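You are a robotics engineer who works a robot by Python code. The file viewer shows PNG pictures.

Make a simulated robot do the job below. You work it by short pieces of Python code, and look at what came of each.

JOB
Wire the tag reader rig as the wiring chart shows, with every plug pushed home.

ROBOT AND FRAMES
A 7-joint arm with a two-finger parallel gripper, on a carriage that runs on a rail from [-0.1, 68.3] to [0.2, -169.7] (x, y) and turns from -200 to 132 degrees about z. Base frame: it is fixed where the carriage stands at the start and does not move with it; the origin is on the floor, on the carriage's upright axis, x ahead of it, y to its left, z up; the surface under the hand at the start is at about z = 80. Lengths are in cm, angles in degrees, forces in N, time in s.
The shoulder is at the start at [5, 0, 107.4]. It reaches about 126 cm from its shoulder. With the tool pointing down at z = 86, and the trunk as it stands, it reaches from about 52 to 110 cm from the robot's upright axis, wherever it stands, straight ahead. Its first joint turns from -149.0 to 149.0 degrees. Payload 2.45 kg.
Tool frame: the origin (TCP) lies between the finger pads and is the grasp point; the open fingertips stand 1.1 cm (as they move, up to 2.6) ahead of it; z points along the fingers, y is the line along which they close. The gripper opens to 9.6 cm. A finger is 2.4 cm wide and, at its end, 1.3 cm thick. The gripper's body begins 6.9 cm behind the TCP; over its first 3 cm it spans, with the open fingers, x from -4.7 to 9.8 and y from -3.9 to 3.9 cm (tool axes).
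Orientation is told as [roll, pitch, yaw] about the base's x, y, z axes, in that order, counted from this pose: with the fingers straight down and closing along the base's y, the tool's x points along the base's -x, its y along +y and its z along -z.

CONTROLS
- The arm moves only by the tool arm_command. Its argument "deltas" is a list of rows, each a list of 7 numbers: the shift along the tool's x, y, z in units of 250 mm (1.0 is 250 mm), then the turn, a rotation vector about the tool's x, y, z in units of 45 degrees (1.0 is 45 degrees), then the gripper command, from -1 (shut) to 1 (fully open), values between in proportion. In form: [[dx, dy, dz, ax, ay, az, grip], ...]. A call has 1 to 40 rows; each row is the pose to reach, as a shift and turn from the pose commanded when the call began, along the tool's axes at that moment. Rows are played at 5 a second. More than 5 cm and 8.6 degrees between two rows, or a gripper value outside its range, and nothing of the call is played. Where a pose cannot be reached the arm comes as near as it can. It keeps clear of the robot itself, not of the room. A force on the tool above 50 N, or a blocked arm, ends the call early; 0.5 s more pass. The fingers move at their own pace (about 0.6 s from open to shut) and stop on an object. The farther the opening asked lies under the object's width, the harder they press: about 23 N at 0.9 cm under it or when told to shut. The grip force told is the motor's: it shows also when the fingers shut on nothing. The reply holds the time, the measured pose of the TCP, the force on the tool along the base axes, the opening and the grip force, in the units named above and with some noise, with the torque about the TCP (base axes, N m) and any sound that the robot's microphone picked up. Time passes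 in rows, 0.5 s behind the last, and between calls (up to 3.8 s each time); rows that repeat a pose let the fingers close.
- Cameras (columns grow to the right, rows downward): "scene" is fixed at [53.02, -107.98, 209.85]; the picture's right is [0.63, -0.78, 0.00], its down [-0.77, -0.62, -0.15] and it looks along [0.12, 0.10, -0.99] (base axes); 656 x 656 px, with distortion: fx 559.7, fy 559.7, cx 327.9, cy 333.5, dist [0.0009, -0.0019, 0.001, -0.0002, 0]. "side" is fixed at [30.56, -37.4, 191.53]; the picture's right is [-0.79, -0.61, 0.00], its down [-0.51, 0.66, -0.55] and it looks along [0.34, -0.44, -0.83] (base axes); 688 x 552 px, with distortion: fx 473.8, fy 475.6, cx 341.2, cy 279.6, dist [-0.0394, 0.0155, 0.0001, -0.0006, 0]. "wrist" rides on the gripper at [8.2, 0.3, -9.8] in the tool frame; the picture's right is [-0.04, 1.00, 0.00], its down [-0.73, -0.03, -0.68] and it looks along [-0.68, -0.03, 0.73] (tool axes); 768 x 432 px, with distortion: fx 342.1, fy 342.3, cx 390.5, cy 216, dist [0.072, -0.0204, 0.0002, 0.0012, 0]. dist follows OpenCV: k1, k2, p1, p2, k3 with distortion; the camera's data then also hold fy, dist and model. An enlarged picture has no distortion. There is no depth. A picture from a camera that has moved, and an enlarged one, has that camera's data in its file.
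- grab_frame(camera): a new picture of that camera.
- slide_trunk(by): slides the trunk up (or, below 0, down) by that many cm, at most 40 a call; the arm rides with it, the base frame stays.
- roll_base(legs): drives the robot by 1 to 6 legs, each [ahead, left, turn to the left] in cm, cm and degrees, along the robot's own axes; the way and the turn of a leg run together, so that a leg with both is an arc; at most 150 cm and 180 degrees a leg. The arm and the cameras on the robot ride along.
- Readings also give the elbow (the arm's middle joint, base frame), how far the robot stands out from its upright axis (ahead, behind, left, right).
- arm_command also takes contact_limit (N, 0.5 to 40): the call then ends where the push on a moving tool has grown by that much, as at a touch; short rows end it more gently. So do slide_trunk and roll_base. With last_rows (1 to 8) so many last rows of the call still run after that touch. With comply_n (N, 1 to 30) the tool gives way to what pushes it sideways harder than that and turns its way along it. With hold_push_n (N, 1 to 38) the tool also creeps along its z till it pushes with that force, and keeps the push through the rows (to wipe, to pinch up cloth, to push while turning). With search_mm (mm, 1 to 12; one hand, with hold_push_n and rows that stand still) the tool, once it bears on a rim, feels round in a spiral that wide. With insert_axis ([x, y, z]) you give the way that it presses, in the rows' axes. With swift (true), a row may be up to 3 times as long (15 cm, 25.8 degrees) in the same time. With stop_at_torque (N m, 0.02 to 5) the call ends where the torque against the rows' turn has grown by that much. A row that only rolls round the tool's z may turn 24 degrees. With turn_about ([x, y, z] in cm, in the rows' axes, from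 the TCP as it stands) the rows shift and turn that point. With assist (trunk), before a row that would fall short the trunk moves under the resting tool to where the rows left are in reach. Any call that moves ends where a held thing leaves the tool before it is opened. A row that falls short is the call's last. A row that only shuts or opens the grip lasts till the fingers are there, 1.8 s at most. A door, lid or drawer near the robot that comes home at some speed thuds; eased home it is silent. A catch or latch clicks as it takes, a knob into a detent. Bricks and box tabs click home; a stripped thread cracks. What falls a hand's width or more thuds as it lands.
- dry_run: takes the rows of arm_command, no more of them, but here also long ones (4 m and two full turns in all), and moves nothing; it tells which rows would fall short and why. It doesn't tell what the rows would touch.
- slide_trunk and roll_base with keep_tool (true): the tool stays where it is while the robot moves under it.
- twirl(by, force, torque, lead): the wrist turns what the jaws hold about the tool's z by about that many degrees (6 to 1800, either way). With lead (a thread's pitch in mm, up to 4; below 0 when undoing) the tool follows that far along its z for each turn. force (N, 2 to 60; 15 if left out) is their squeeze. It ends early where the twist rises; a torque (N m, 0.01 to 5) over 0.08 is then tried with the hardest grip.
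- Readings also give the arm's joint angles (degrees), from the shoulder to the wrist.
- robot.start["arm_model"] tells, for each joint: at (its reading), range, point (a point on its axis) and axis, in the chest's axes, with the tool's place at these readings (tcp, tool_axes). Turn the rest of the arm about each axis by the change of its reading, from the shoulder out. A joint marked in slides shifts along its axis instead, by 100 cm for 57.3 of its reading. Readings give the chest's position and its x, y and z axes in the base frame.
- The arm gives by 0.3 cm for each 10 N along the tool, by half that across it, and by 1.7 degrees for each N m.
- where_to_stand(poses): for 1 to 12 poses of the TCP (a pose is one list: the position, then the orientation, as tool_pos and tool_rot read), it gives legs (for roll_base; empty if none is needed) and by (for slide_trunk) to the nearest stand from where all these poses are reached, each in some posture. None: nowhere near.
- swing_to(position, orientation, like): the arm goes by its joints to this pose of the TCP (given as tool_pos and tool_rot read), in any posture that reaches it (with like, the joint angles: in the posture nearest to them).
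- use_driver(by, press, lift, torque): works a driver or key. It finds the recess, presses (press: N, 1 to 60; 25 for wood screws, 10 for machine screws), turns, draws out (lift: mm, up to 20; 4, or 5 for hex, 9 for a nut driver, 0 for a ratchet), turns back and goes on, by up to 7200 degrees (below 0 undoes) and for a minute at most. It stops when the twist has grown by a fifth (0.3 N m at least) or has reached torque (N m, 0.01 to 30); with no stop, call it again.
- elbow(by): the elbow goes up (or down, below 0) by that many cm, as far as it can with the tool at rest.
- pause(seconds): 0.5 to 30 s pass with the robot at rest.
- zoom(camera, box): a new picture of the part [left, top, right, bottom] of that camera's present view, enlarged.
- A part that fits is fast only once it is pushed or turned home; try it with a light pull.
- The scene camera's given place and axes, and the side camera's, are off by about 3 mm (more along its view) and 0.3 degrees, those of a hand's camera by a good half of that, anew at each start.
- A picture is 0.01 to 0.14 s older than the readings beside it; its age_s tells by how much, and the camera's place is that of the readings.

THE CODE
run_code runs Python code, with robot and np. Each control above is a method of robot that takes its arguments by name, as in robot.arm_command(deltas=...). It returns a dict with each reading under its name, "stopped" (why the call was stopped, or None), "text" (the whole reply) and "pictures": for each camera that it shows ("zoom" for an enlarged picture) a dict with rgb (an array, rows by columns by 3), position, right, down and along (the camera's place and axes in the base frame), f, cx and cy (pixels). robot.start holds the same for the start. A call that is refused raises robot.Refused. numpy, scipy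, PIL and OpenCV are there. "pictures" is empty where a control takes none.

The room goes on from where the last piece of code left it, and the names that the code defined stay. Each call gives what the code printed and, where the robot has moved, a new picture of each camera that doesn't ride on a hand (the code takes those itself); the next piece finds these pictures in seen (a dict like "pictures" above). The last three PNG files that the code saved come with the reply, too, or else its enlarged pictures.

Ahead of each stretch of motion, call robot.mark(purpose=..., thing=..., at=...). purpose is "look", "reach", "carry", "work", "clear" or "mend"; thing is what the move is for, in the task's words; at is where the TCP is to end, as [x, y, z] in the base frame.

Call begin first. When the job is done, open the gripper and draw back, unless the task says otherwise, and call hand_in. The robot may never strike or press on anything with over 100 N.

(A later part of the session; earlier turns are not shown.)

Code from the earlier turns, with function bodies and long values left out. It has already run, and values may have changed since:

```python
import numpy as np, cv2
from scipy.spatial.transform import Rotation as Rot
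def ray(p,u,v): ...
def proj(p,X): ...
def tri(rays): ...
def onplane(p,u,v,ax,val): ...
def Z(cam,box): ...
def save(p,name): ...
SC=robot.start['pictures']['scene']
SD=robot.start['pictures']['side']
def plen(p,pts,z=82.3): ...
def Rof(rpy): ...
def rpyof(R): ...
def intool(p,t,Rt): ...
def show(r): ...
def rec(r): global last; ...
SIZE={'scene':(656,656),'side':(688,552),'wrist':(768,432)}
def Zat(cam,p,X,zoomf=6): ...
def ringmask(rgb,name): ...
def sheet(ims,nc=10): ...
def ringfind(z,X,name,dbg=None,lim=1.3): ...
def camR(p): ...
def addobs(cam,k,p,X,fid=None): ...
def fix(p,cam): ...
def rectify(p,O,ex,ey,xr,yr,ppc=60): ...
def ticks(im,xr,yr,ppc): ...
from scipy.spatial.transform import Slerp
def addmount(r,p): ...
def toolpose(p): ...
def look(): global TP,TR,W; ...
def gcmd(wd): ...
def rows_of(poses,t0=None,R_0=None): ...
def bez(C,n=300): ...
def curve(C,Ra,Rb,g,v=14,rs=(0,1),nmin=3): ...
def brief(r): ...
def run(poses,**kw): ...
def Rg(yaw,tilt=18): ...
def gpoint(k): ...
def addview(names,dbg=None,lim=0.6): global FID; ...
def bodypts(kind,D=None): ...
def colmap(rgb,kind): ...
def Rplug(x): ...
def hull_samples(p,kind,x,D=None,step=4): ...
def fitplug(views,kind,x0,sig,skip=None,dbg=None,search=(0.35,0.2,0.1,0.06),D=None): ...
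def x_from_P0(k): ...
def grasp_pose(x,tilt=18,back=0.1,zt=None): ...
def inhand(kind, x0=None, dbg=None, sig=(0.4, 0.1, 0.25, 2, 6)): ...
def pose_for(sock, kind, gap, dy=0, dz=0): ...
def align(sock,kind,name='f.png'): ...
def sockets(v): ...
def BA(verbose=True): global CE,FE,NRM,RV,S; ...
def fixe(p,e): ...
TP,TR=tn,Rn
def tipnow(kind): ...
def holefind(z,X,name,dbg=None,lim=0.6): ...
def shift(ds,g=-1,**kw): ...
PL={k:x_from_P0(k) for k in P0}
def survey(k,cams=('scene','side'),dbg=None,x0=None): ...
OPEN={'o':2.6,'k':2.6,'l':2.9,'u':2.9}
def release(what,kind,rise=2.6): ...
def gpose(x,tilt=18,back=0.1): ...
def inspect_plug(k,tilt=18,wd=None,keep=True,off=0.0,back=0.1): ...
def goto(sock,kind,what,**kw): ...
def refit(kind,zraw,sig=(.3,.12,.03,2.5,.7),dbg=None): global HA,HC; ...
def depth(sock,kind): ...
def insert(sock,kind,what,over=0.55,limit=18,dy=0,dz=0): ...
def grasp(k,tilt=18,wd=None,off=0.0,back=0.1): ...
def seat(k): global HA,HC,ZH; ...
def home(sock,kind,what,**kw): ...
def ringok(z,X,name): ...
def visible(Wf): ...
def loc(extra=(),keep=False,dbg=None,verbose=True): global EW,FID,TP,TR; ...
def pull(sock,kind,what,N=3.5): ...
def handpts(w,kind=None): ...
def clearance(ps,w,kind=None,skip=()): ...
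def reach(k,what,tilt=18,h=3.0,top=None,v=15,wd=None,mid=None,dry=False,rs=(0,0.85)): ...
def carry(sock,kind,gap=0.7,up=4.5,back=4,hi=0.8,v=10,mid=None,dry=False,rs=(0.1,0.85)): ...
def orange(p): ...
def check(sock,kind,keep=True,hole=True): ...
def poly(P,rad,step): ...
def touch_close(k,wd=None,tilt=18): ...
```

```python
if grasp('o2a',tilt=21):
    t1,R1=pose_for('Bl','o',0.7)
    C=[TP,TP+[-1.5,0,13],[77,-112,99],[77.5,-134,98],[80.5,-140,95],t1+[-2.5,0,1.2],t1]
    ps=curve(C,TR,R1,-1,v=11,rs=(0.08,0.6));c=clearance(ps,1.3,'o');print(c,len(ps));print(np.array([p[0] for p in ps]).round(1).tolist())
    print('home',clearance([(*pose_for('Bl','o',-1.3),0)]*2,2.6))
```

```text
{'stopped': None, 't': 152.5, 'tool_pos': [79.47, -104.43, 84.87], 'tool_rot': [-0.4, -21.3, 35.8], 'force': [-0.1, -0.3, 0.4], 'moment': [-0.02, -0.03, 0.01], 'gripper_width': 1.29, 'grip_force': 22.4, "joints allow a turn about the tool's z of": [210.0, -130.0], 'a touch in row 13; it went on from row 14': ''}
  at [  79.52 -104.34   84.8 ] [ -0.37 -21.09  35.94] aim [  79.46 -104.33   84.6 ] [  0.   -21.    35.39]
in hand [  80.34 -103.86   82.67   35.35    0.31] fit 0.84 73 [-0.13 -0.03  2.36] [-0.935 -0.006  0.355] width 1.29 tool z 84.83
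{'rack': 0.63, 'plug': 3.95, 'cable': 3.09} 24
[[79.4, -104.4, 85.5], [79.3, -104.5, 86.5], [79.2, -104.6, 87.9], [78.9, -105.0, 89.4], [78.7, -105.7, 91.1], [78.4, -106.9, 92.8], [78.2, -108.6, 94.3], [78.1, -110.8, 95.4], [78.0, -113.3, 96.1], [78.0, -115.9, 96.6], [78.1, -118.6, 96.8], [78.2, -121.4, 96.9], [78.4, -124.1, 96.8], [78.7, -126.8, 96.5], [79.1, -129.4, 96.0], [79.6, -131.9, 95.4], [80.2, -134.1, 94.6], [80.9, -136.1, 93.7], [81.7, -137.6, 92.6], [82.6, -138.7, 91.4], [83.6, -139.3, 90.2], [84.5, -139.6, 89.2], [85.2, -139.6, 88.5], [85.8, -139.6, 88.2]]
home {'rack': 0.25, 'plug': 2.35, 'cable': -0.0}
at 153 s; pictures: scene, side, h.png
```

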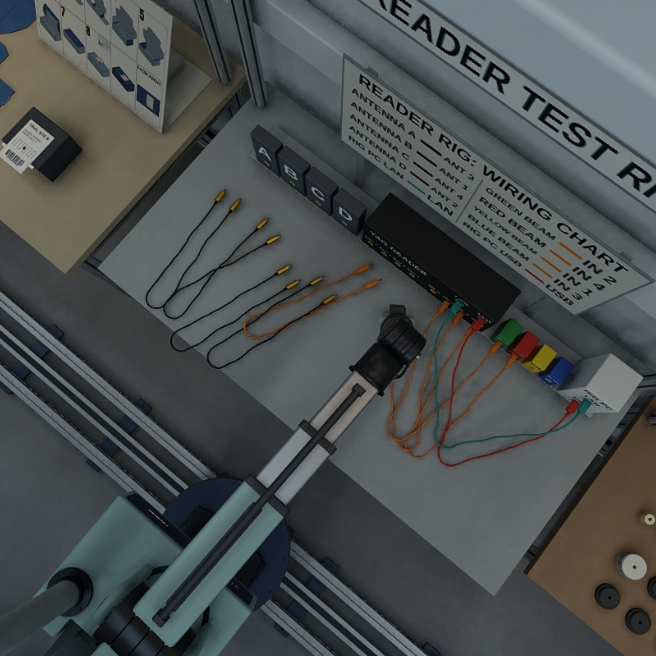

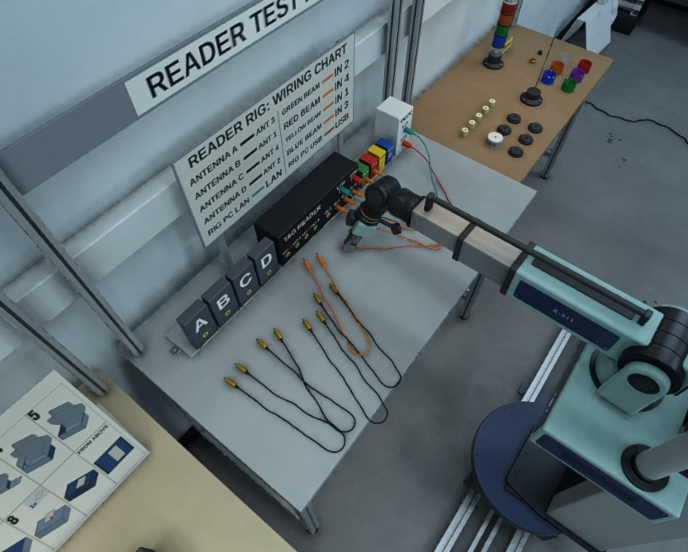

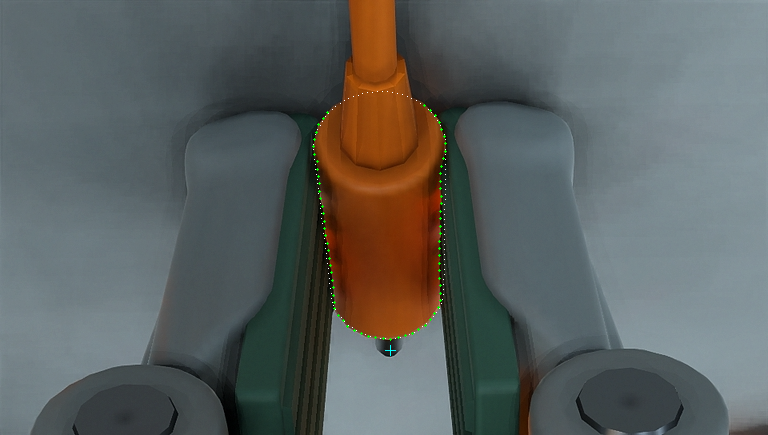

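```python
robot.mark(purpose='carry',thing='IN 3 cable plug to the blue beam socket',at=pose_for('Bl','o',-1.3)[0].round(1).tolist())
r=run(ps);check('Bl','o')
save(Z('scene',[370,280,560,470]),'a.png')
```

```text
{'stopped': None, 't': 157.8, 'tool_pos': [85.72, -139.78, 88.05], 'tool_rot': [0.0, -20.5, 0.2], 'force': [0.0, 0.4, -0.4], 'moment': [-0.01, -0.02, 0.01], 'gripper_width': 1.29, 'grip_force': 22.9, "joints allow a turn about the tool's z of": [190.0, -140.0]}
  at [  85.8  -139.73   88.01] [ -0.14 -20.52   0.27] aim [  85.81 -139.64   88.16] [ -0.   -20.81   0.47]
  located by {'Bl': 0.2} [ 0.05 -0.09 -0.    0.05  0.03  0.  ] -> [  85.75 -139.68   87.92] [ -0.12 -20.48   0.29]
slip [ 0.   -0.   -0.    0.02  0.1 ] 0.63
tip-socket [-0.77 -0.06 -0.26] plug yaw,pitch [-0.1 -0.3]
at 158 s; pictures: scene, side, w.png, a.png
```

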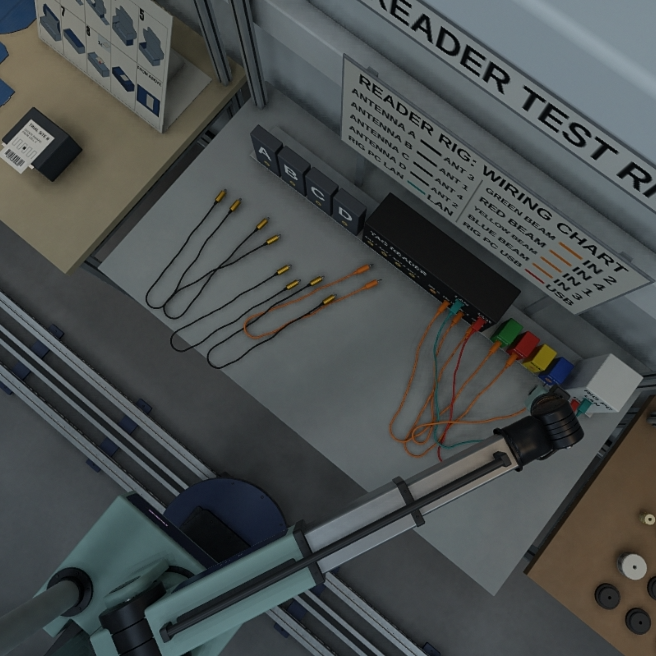

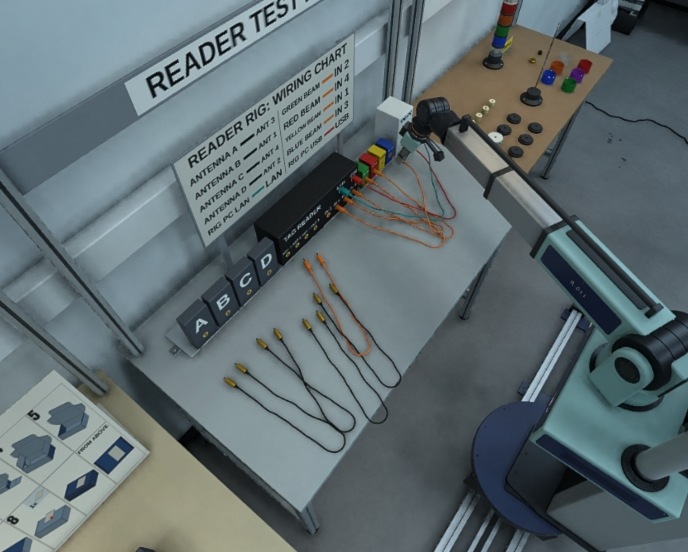

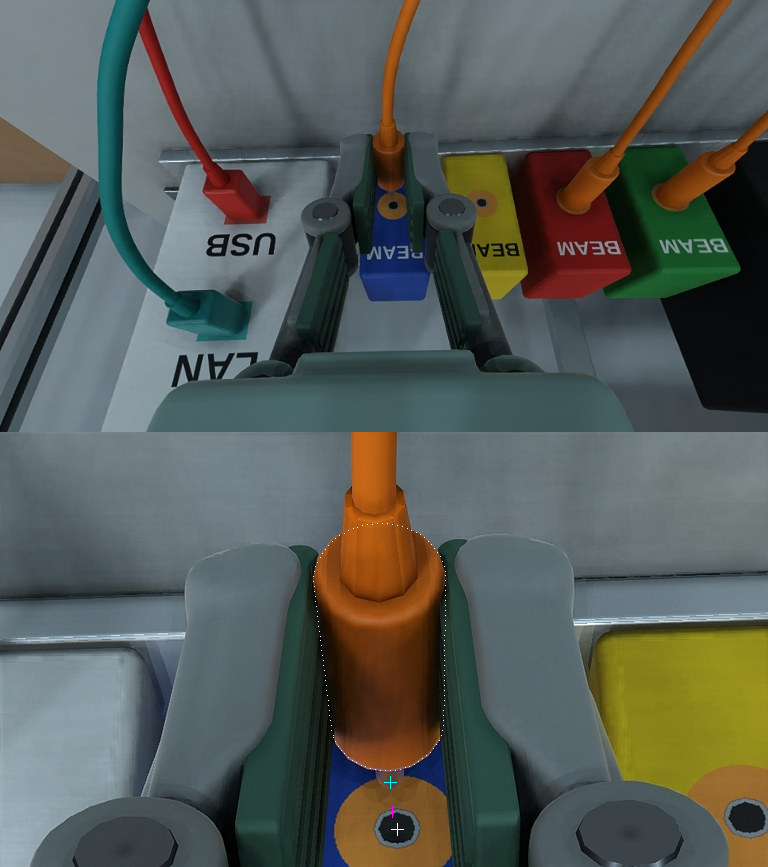

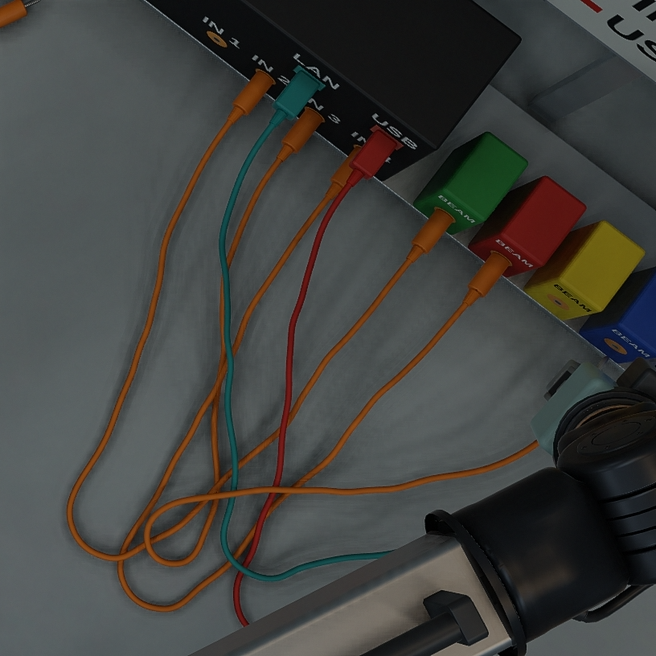

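```python
def edge(sock,kind,gap=0.35,gain=0.8):
    t1,R1=pose_for(sock,kind,gap);d=t1-TP;d[1:]*=gain
    r=run([(TP+d*s,R1,-1) for s in(0.5,1)]);check(sock,kind,keep=False)
edge('Bl','o')
```

```text
{'stopped': None, 't': 158.5, 'tool_pos': [86.13, -139.59, 88.24], 'tool_rot': [0.4, -20.9, 0.7], 'force': [-0.1, 0.7, -0.6], 'moment': [0.0, -0.01, 0.0], 'gripper_width': 1.29, 'grip_force': 23.2, "joints allow a turn about the tool's z of": [200.0, -140.0]}
  at [  86.05 -139.67   88.22] [  0.3  -20.89   0.55] aim [  86.16 -139.64   88.11] [  0.   -20.81   0.47]
  located by {'Y': 0.4, 'Bl': 0.3} [ 0.02 -0.01 -0.03  0.01  0.02  0.01] -> [  86.02 -139.65   88.22] [  0.32 -20.88   0.55]
slip [-0.02 -0.   -0.01  0.03 -0.06] 0.55
tip-socket [-0.49  0.01  0.06] plug yaw,pitch [0.3 0.1]
at 158 s; pictures: scene, side, w.png
```

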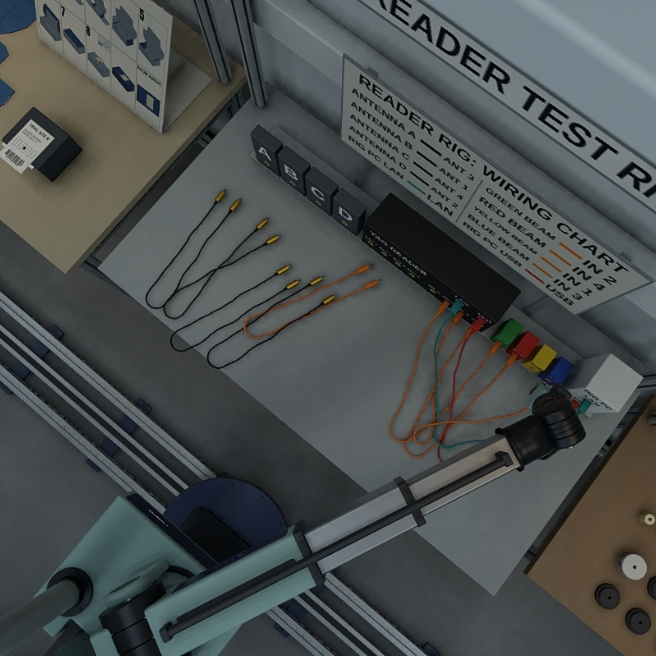

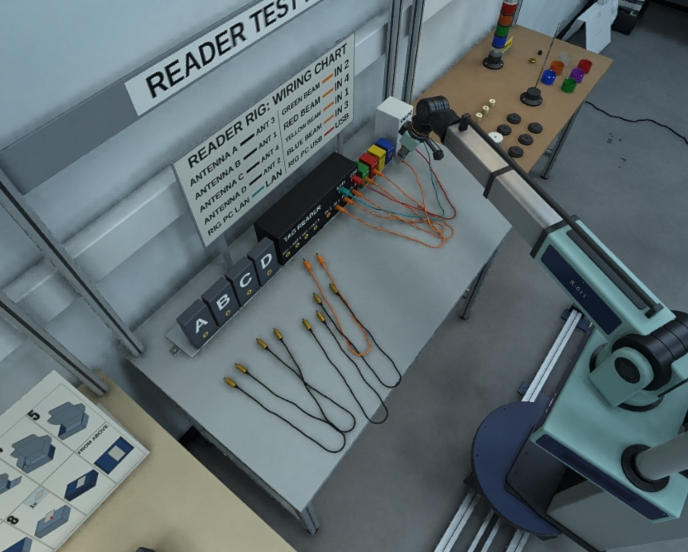

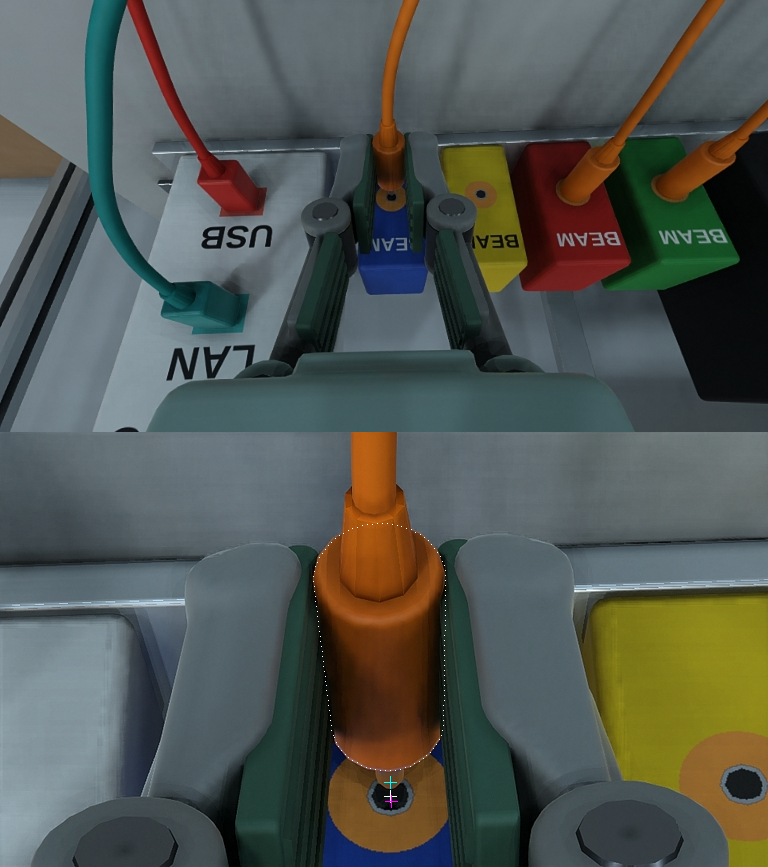

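```python
ok=home('Bl','o','the orange plug in the blue beam socket',dz=0.02)
for k in['o1b','o1a','k4a','k4b','k3a','k3b','k2a','k2b','k1a','k1b']: survey(k)
def topview(x0,x1,y0,y1,name='top.png',z=82.4,ppc=None,cam='scene',gain=1.7):
    p={'scene':SC,'side':SD}[cam];uv=proj(fix(p,cam),[[x,y,z] for x in(x0,x1) for y in(y0,y1)]);W_,H_=SIZE[cam]
    zz=fix(Z(cam,[max(0,uv[:,0].min()),max(0,uv[:,1].min()),min(W_,uv[:,0].max()),min(H_,uv[:,1].max())]),cam)
    ppc=ppc or 900/max(x1-x0,y1-y0)
    im=rectify(zz,np.array([0,0,z]),np.array([0,-1.,0]),np.array([1.,0,0]),(-y1,-y0),(x0,x1),ppc);im=np.clip(im*gain,0,255).astype(np.uint8).copy()
    for y in range(int(np.ceil(y0/5)*5),int(y1)+1,5): u=int((y1-y)*ppc);cv2.line(im,(u,0),(u,10),(255,255,0));cv2.putText(im,str(y),(u-14,22),0,0.4,(255,255,0))
    for x in range(int(np.ceil(x0/5)*5),int(x1)+1,5): v=int((x1-x)*ppc);cv2.line(im,(0,v),(10,v),(255,255,0));cv2.putText(im,str(x),(12,v+4),0,0.4,(255,255,0))
    save(im,name);return im
im=topview(52,92,-110,-68)
```

```text
{'stopped': None, 't': 161.0, 'tool_pos': [87.88, -139.65, 88.24], 'tool_rot': [-0.1, -20.3, 0.2], 'force': [-12.4, 0.6, -1.6], 'moment': [0.01, 0.24, 0.02], 'gripper_width': 1.29, 'grip_force': 23.2, "joints allow a turn about the tool's z of": [190.0, -140.0], 'heard': 'snap'}
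  at [  87.81 -139.67   88.19] [ -0.03 -20.29   0.17] aim [  88.36 -139.63   88.18] [  0.   -20.81   0.47]
  tip-socket [1.31 0.01 0.07] home at 1.3
{'stopped': None, 't': 161.9, 'tool_pos': [87.84, -139.64, 88.21], 'tool_rot': [-0.2, -21.4, 0.2], 'force': [3.9, -0.7, -2.8], 'mean force': [1.76, -1.12, -3.0], 'moment': [-0.03, 0.0, -0.03], 'gripper_width': 1.29, 'grip_force': 22.6, "joints allow a turn about the tool's z of": [190.0, -140.0]}
  at [  87.82 -139.67   88.2 ] [ -0.19 -21.19   0.21] aim [  87.08 -139.61   88.27] [ -0.   -20.33   0.18]
  tip-socket [1.33 0.01 0.09] home at 1.3
HOLDS
survey o1b [ 83.43 -95.51  82.69 -25.23  -0.05] moved [0.01 0.05 1.07] 0.32 173
survey o1a [ 85.07 -91.73  82.68 -25.28  -0.03] moved [0.03 0.02 1.57] 0.42 173
survey k4a [ 75.89 -84.97  82.68 -20.68  -0.06] moved [0.05 0.05 1.39] 0.59 177
survey k4b [ 74.3  -90.09  82.71 -15.83  -0.54] moved [0.05 0.02 2.65] 0.47 159
survey k3a [ 73.13 -77.3   82.67 -19.36   0.01] moved [0.06 0.07 1.18] 0.59 178
survey k3b [ 71.74 -81.26  82.68 -19.41  -0.01] moved [0.07 0.05 1.48] 0.63 178
survey k2a [ 78.63 -66.26  82.66  -5.19   0.  ] moved [ 0.04  0.02 -0.26] 0.54 181
survey k2b [ 77.21 -70.66  82.67 -19.83  -0.07] moved [0.07 0.03 1.06] 0.56 178
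survey k1a [ 77.65 -54.07  82.67   4.33  -0.1 ] moved [ 0.08  0.06 -0.53] 0.65 180
survey k1b [ 78.12 -58.3   82.67   1.8   -0.07] moved [ 0.03  0.05 -0.16] 0.62 180
at 162 s; pictures: scene, side, f.png, top.png
```

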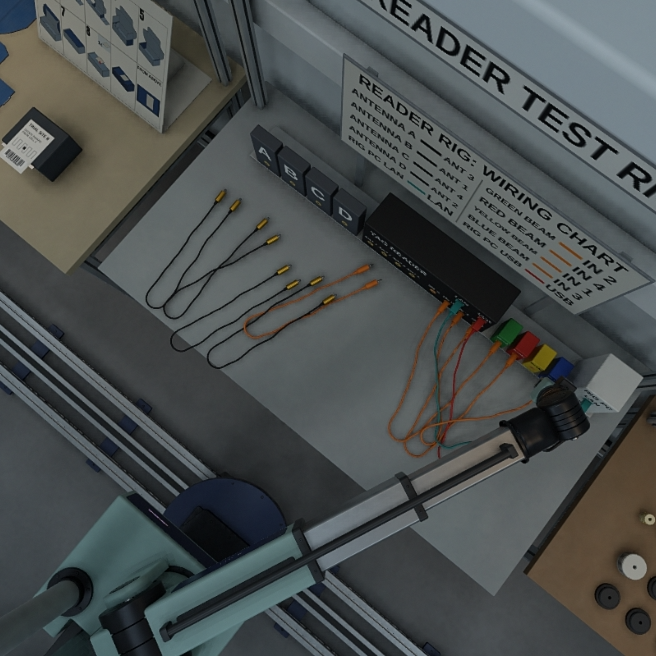

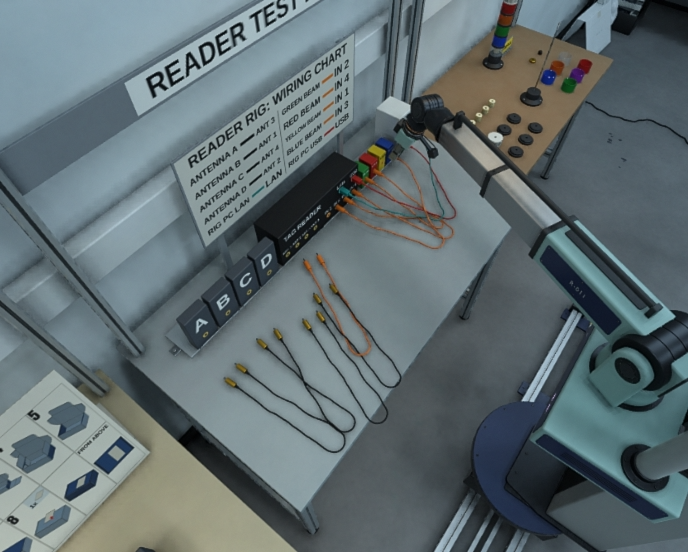

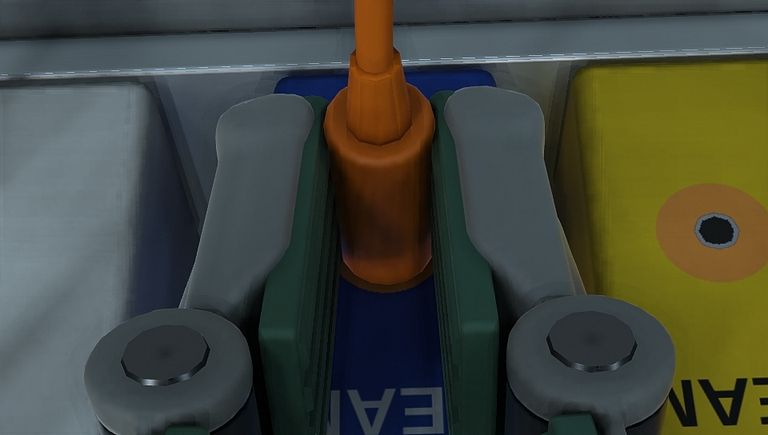

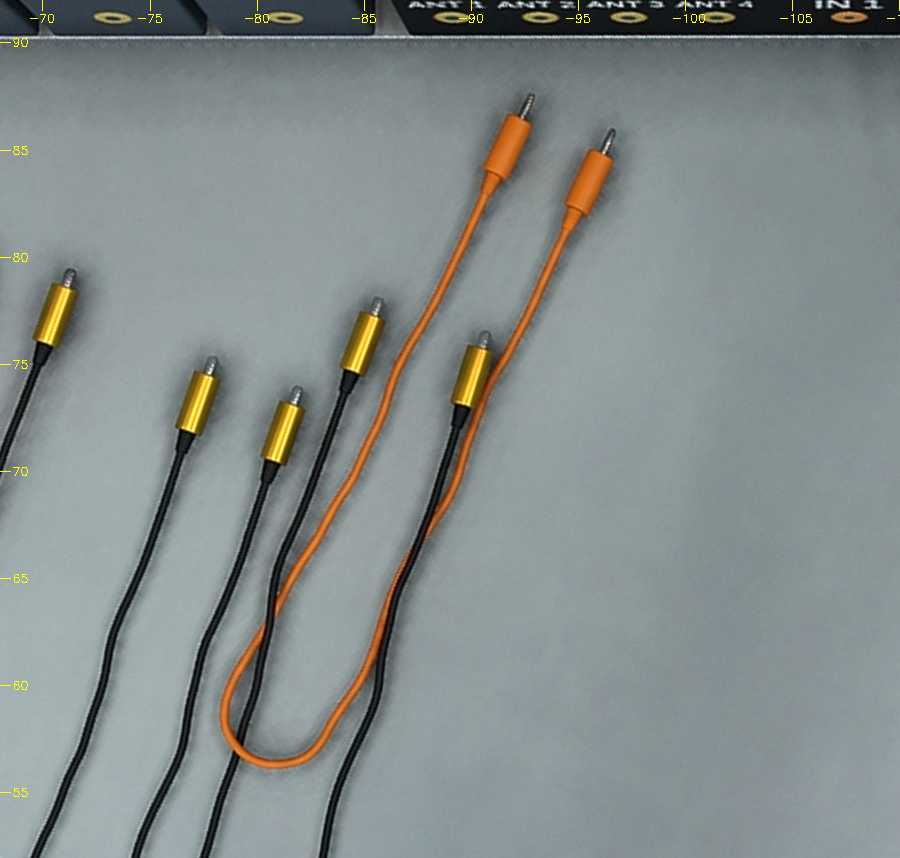

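```python
release('orange plug in the blue beam socket','o')
t,R=gpose(PL['o1b']);t1=t-R[:,2]*3
C=[TP,TP+[-4,1,8],[78,-120,99],[78,-99,98],t1-R[:,2]*5,t1]
ps=curve(C,TR,R,gcmd(2.6),v=16,rs=(0.3,0.9));c=clearance(ps,2.6);print(c,len(ps));assert c['plug']>1 and c['cable']>0.8
robot.mark(purpose='reach',thing='orange cable plug for IN 1',at=t.round(1).tolist())
r=run(ps);inspect_plug('o1b')
```

```text
{'stopped': None, 't': 164.0, 'tool_pos': [86.72, -139.63, 90.96], 'tool_rot': [-0.2, -21.3, 0.2], 'force': [0.4, 0.2, -0.7], 'moment': [0.01, -0.01, -0.01], 'gripper_width': 2.57, 'grip_force': 0.1, "joints allow a turn about the tool's z of": [190.0, -140.0]}
  at [  86.87 -139.64   90.94] [ -0.09 -21.26   0.19] aim [  87.04 -139.6    90.83] [ -0.16 -21.2    0.23]
{'rack': 1.41, 'plug': 2.52, 'cable': 2.54} 19
{'stopped': None, 't': 168.2, 'tool_pos': [81.64, -94.74, 87.7], 'tool_rot': [-0.2, -17.8, -25.1], 'force': [0.2, -0.2, 0.3], 'moment': [0.04, 0.01, -0.03], 'gripper_width': 2.57, 'grip_force': 0.1, "joints allow a turn about the tool's z of": [130.0, -210.0]}
  at [ 81.68 -94.68  87.71] [ -0.1  -17.83 -25.14] aim [ 81.83 -94.76  87.8 ] [  0.   -18.   -25.23]
  located by {'ANT1': 0.4, 'ANT3': 0.1, 'ANT4': 0.2} [-0.06 -0.05 -0.    0.02 -0.05 -0.04] -> [ 81.62 -94.73  87.67] [ -0.16 -17.81 -25.15]
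plug o1b [ 83.45 -95.5   82.67 -25.25   0.44] vs [ 0.03  0.01 -0.02 -0.02  0.49] 0.4 81
at 168 s; pictures: scene, side, w.png
```

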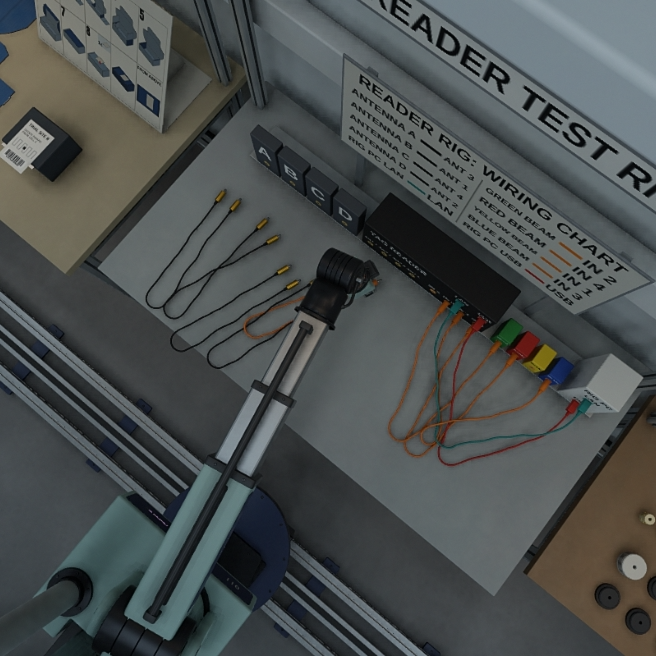

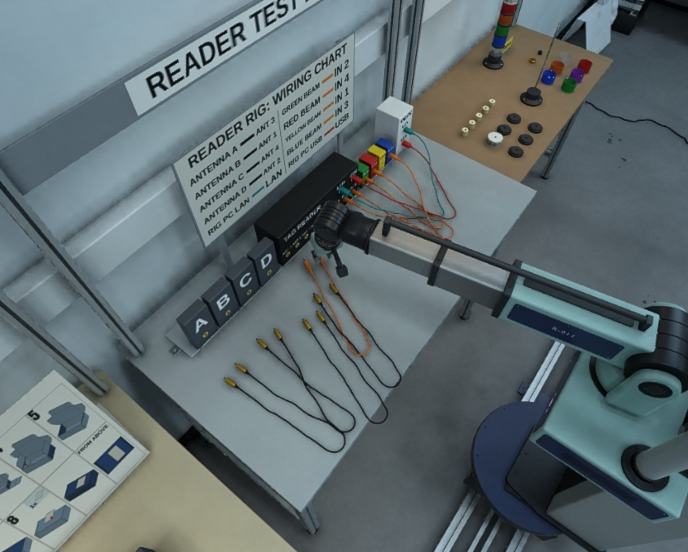

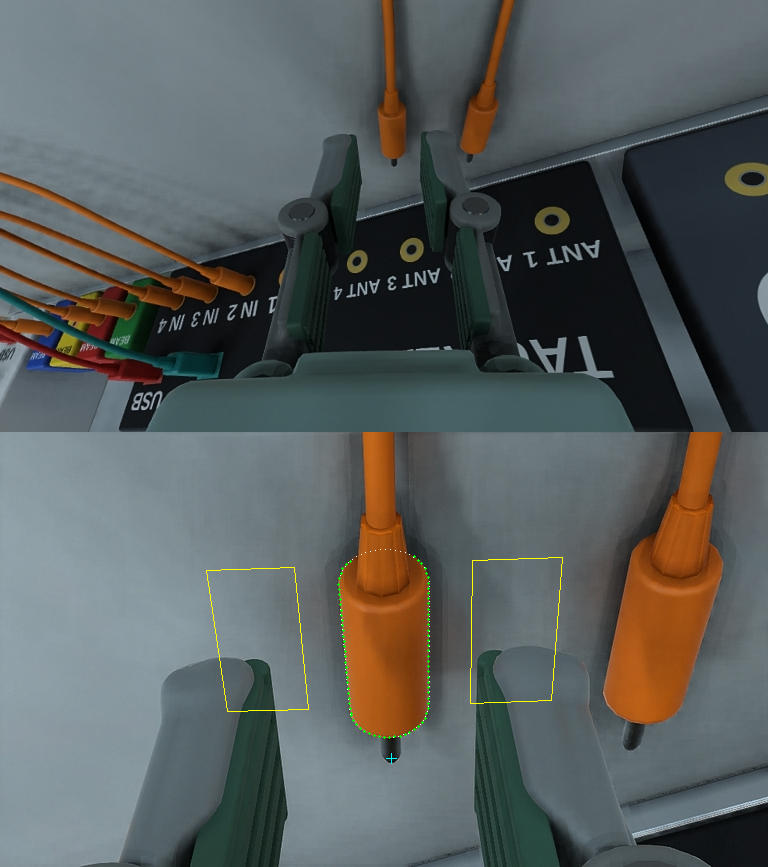

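```python
if grasp('o1b'): goto('IN1','o','orange cable plug to IN 1',up=2.5,back=2.5,hi=0.2,v=6,rs=(0.2,0.9))
```

```text
{'stopped': None, 't': 171.6, 'tool_pos': [82.67, -95.21, 84.87], 'tool_rot': [-0.2, -17.8, -25.1], 'force': [0.5, -0.7, 0.2], 'moment': [-0.03, 0.02, 0.01], 'gripper_width': 1.27, 'grip_force': 22.7, "joints allow a turn about the tool's z of": [130.0, -210.0], 'a touch in row 13; it went on from row 14': ''}
  at [ 82.86 -95.17  84.74] [ -0.09 -17.7  -25.08] aim [ 82.69 -95.15  84.59] [  0.   -18.   -25.25]
in hand [ 83.48 -95.52  82.67 -25.16   0.44] fit 0.83 77 [-0.15 -0.04  2.3 ] [-0.955 -0.     0.297] width 1.27 tool z 84.82
clearance {'rack': 0.63, 'plug': 1.45, 'cable': 1.82} rows 14 top 88.2
{'stopped': None, 't': 174.9, 'tool_pos': [86.07, -107.6, 88.29], 'tool_rot': [0.2, -17.6, 0.0], 'force': [0.4, -0.4, 0.4], 'moment': [-0.01, 0.02, -0.03], 'gripper_width': 1.27, 'grip_force': 23.4, "joints allow a turn about the tool's z of": [170.0, -170.0]}
  at [  85.99 -107.63   88.22] [  0.15 -17.55   0.11] aim [  85.94 -107.62   88.15] [  0.   -17.29   0.14]
  located by {'ANT2': 0.1, 'ANT3': 0.0, 'ANT4': 0.0, 'IN1': 0.2} [ 0.01 -0.02  0.02  0.02 -0.    0.02] -> [  86.   -107.62   88.19] [  0.16 -17.54   0.09]
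slip [-0.03 -0.01 -0.   -0.11  0.08] 0.57
tip-socket [-0.63  0.01  0.05] plug yaw,pitch [0.1 0.2]
at 175 s; pictures: scene, side, h.png, w.png
```

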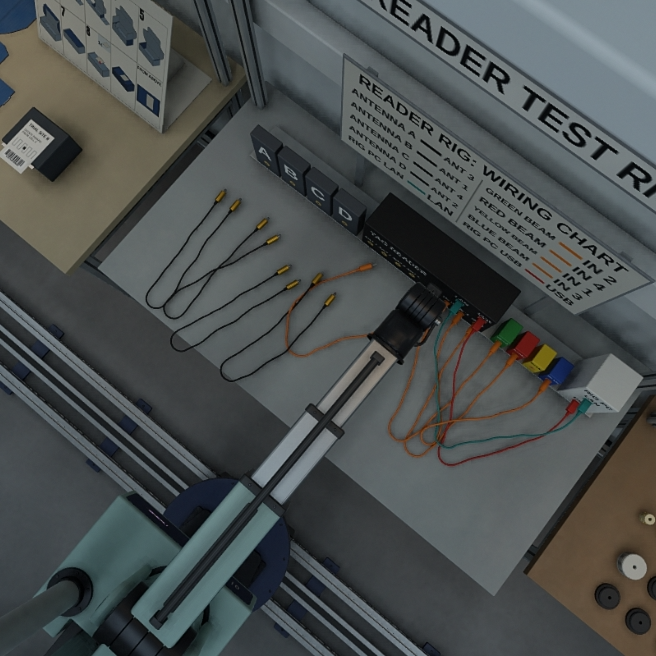

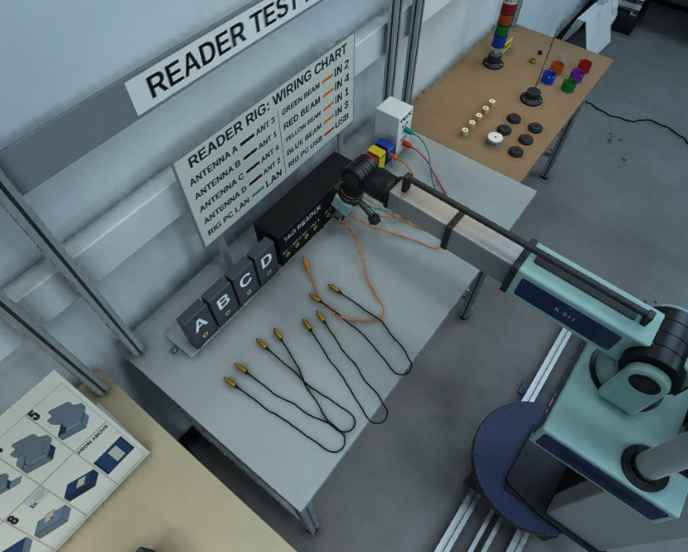

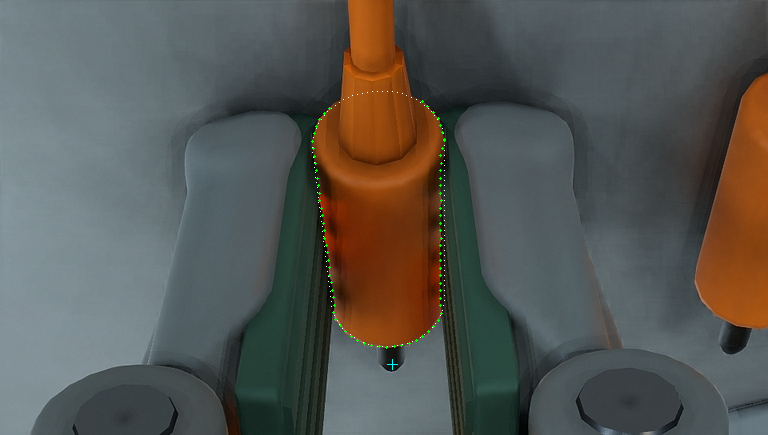

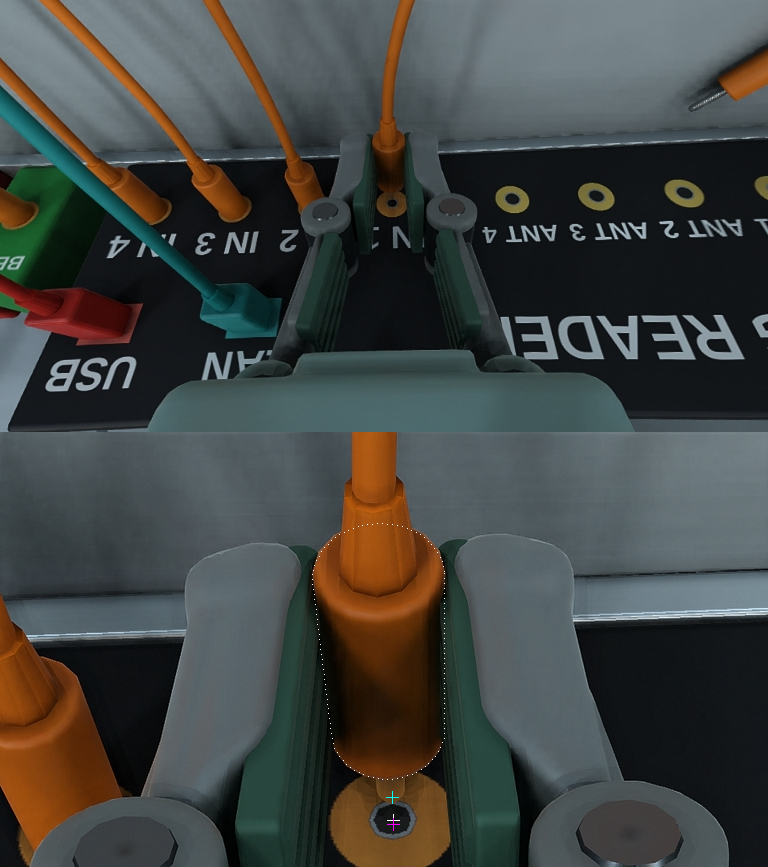

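```python
ok=home('IN1','o','the orange plug in IN 1')
im=topview(55,92,-104,-72);save(Z('side',[285,245,410,345]),'b.png')
```

```text
{'stopped': None, 't': 177.9, 'tool_pos': [87.9, -107.67, 88.23], 'tool_rot': [-0.1, -16.6, 0.3], 'force': [-9.5, 2.1, -1.5], 'moment': [0.05, 0.22, 0.07], 'gripper_width': 1.27, 'grip_force': 22.8, "joints allow a turn about the tool's z of": [170.0, -170.0], 'heard': 'snap'}
  at [  87.89 -107.79   88.  ] [ -0.11 -16.57   0.31] aim [  88.49 -107.62   88.15] [  0.   -17.29   0.14]
  tip-socket [ 1.22 -0.16 -0.2 ] home at 1.3
{'stopped': None, 't': 178.7, 'tool_pos': [87.87, -107.67, 88.2], 'tool_rot': [-0.1, -17.4, 0.4], 'force': [1.8, 1.9, -0.3], 'mean force': [2.42, 2.67, -0.03], 'moment': [0.04, -0.04, 0.08], 'gripper_width': 1.27, 'grip_force': 22.7, "joints allow a turn about the tool's z of": [170.0, -170.0]}
  at [  88.08 -107.67   88.18] [ -0.03 -17.37   0.28] aim [  87.26 -107.79   88.  ] [ -0.11 -16.57   0.31]
  tip-socket [ 1.36  0.01 -0.01] home at 1.3
HOLDS
at 179 s; pictures: scene, side, f.png, top.png, b.png
```

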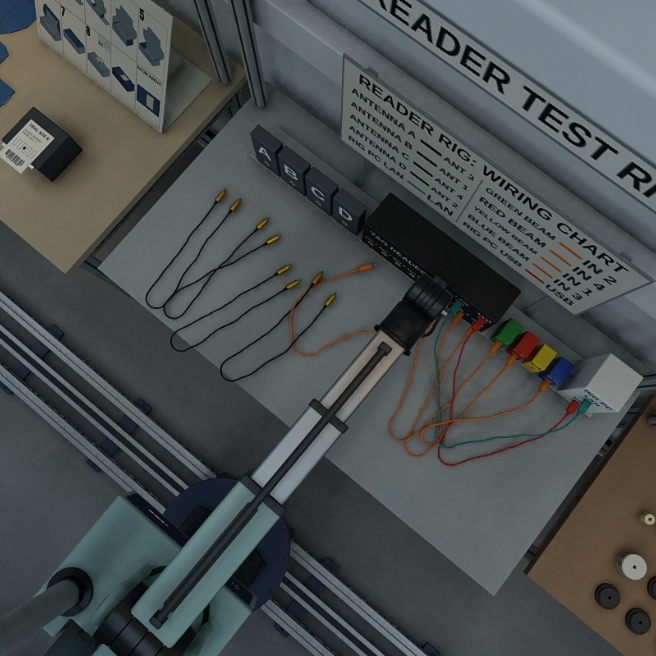

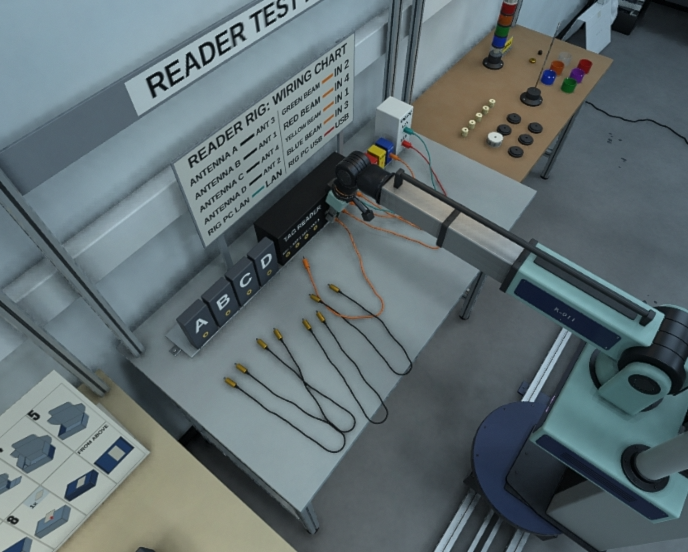

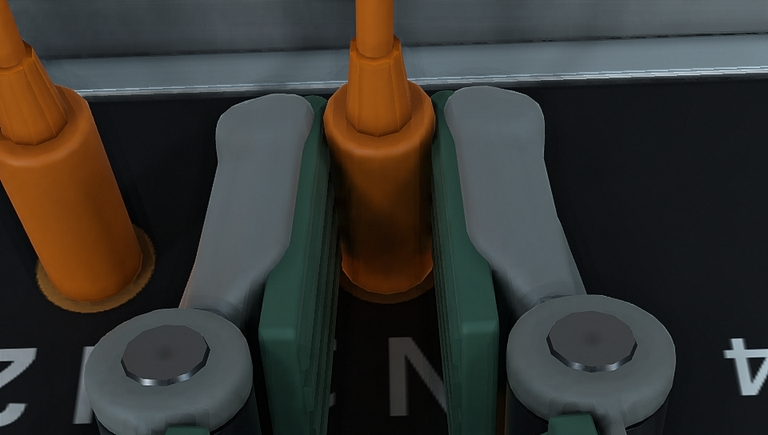

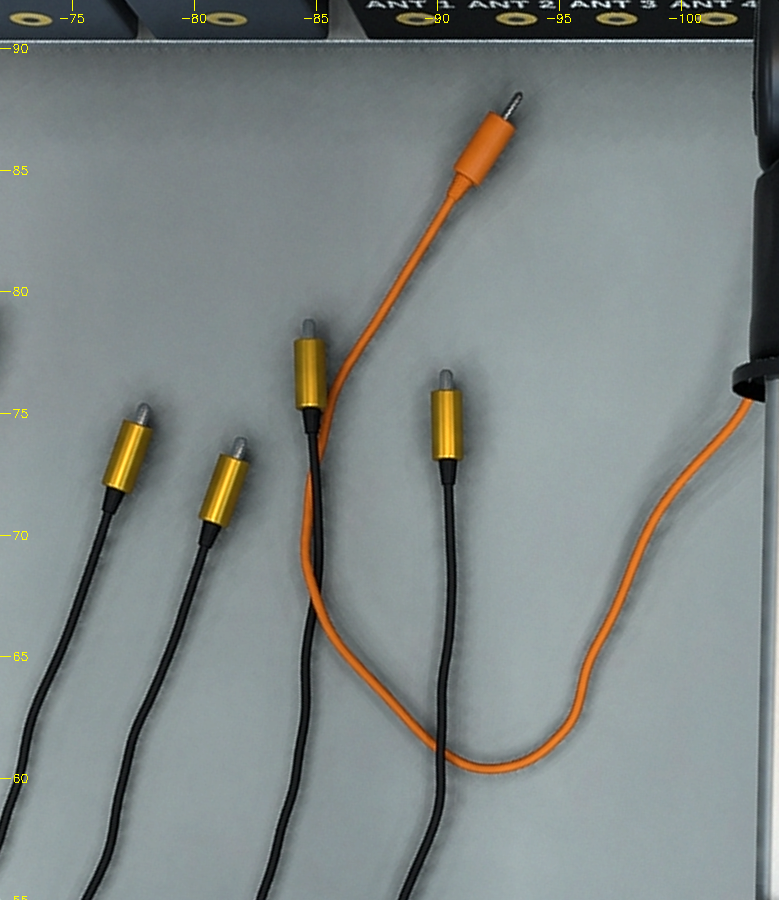

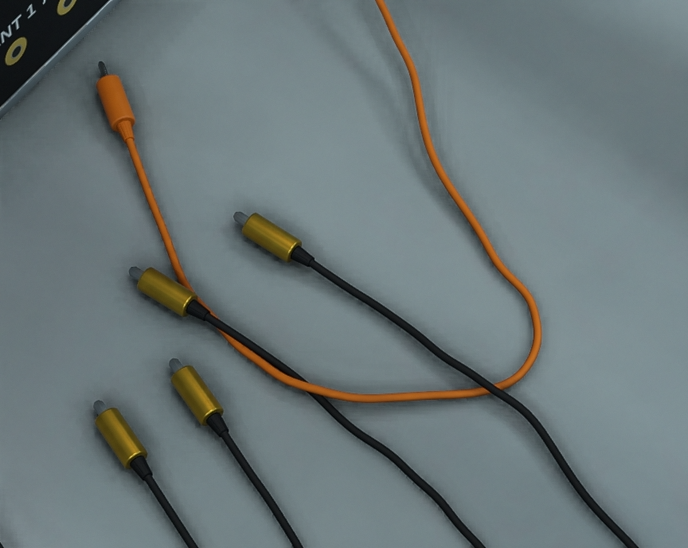

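```python
survey('k4b',x0=[74.5,-90.4,0,0,0]);survey('k4a',x0=[76.6,-84.8,0,0,0]);survey('o1a',x0=[85.8,-91.9,0,-33,0])
release('orange plug in IN 1','o')
reach('k4b','black cable plug for antenna C',tilt=19);inspect_plug('k4b',tilt=19)
```

```text
survey k4b [ 74.44 -90.42  82.68   1.15  -0.02] moved [ 0.13 -0.34 16.99] 0.63 179
survey k4a [ 76.52 -84.84  82.7    2.58  -0.54] moved [ 0.63  0.13 23.26] 0.65 172
survey o1a [ 85.81 -91.94  82.69 -33.13   0.01] moved [ 0.74 -0.2  -7.85] 0.35 173
{'stopped': None, 't': 180.6, 'tool_pos': [86.99, -107.7, 90.74], 'tool_rot': [-0.1, -17.4, 0.4], 'force': [0.3, 0.4, -0.3], 'moment': [0.02, 0.01, 0.03], 'gripper_width': 2.56, 'grip_force': 0.1, "joints allow a turn about the tool's z of": [170.0, -170.0]}
  at [  87.   -107.65   90.67] [ -0.06 -17.33   0.29] aim [  87.22 -107.62   90.74] [ -0.01 -17.33   0.31]
clearance {'rack': 1.53, 'plug': 1.83, 'cable': 1.74} in the descent 
{'stopped': None, 't': 183.1, 'tool_pos': [72.48, -90.45, 87.75], 'tool_rot': [-0.1, -19.1, 1.0], 'force': [-0.2, 0.3, 0.2], 'moment': [-0.02, 0.0, -0.02], 'gripper_width': 2.56, 'grip_force': 0.2, "joints allow a turn about the tool's z of": [150.0, -180.0]}
  at [ 72.58 -90.48  87.73] [ -0.07 -19.02   1.15] aim [ 72.58 -90.46  87.79] [  0.   -19.     1.15]
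  located by {'B': 0.1, 'C': 0.2, 'ANT1': 0.2, 'ANT2': 0.1, 'ANT4': 0.5} [-0.02 -0.02 -0.09  0.01 -0.03  0.06] -> [ 72.49 -90.51  87.75] [ -0.02 -19.01   1.08]
plug k4b [ 74.48 -90.42  82.66   0.94  -0.88] vs [ 0.04  0.   -0.02 -0.21 -0.85] 0.82 81
at 183 s; pictures: scene, side, w.png
```

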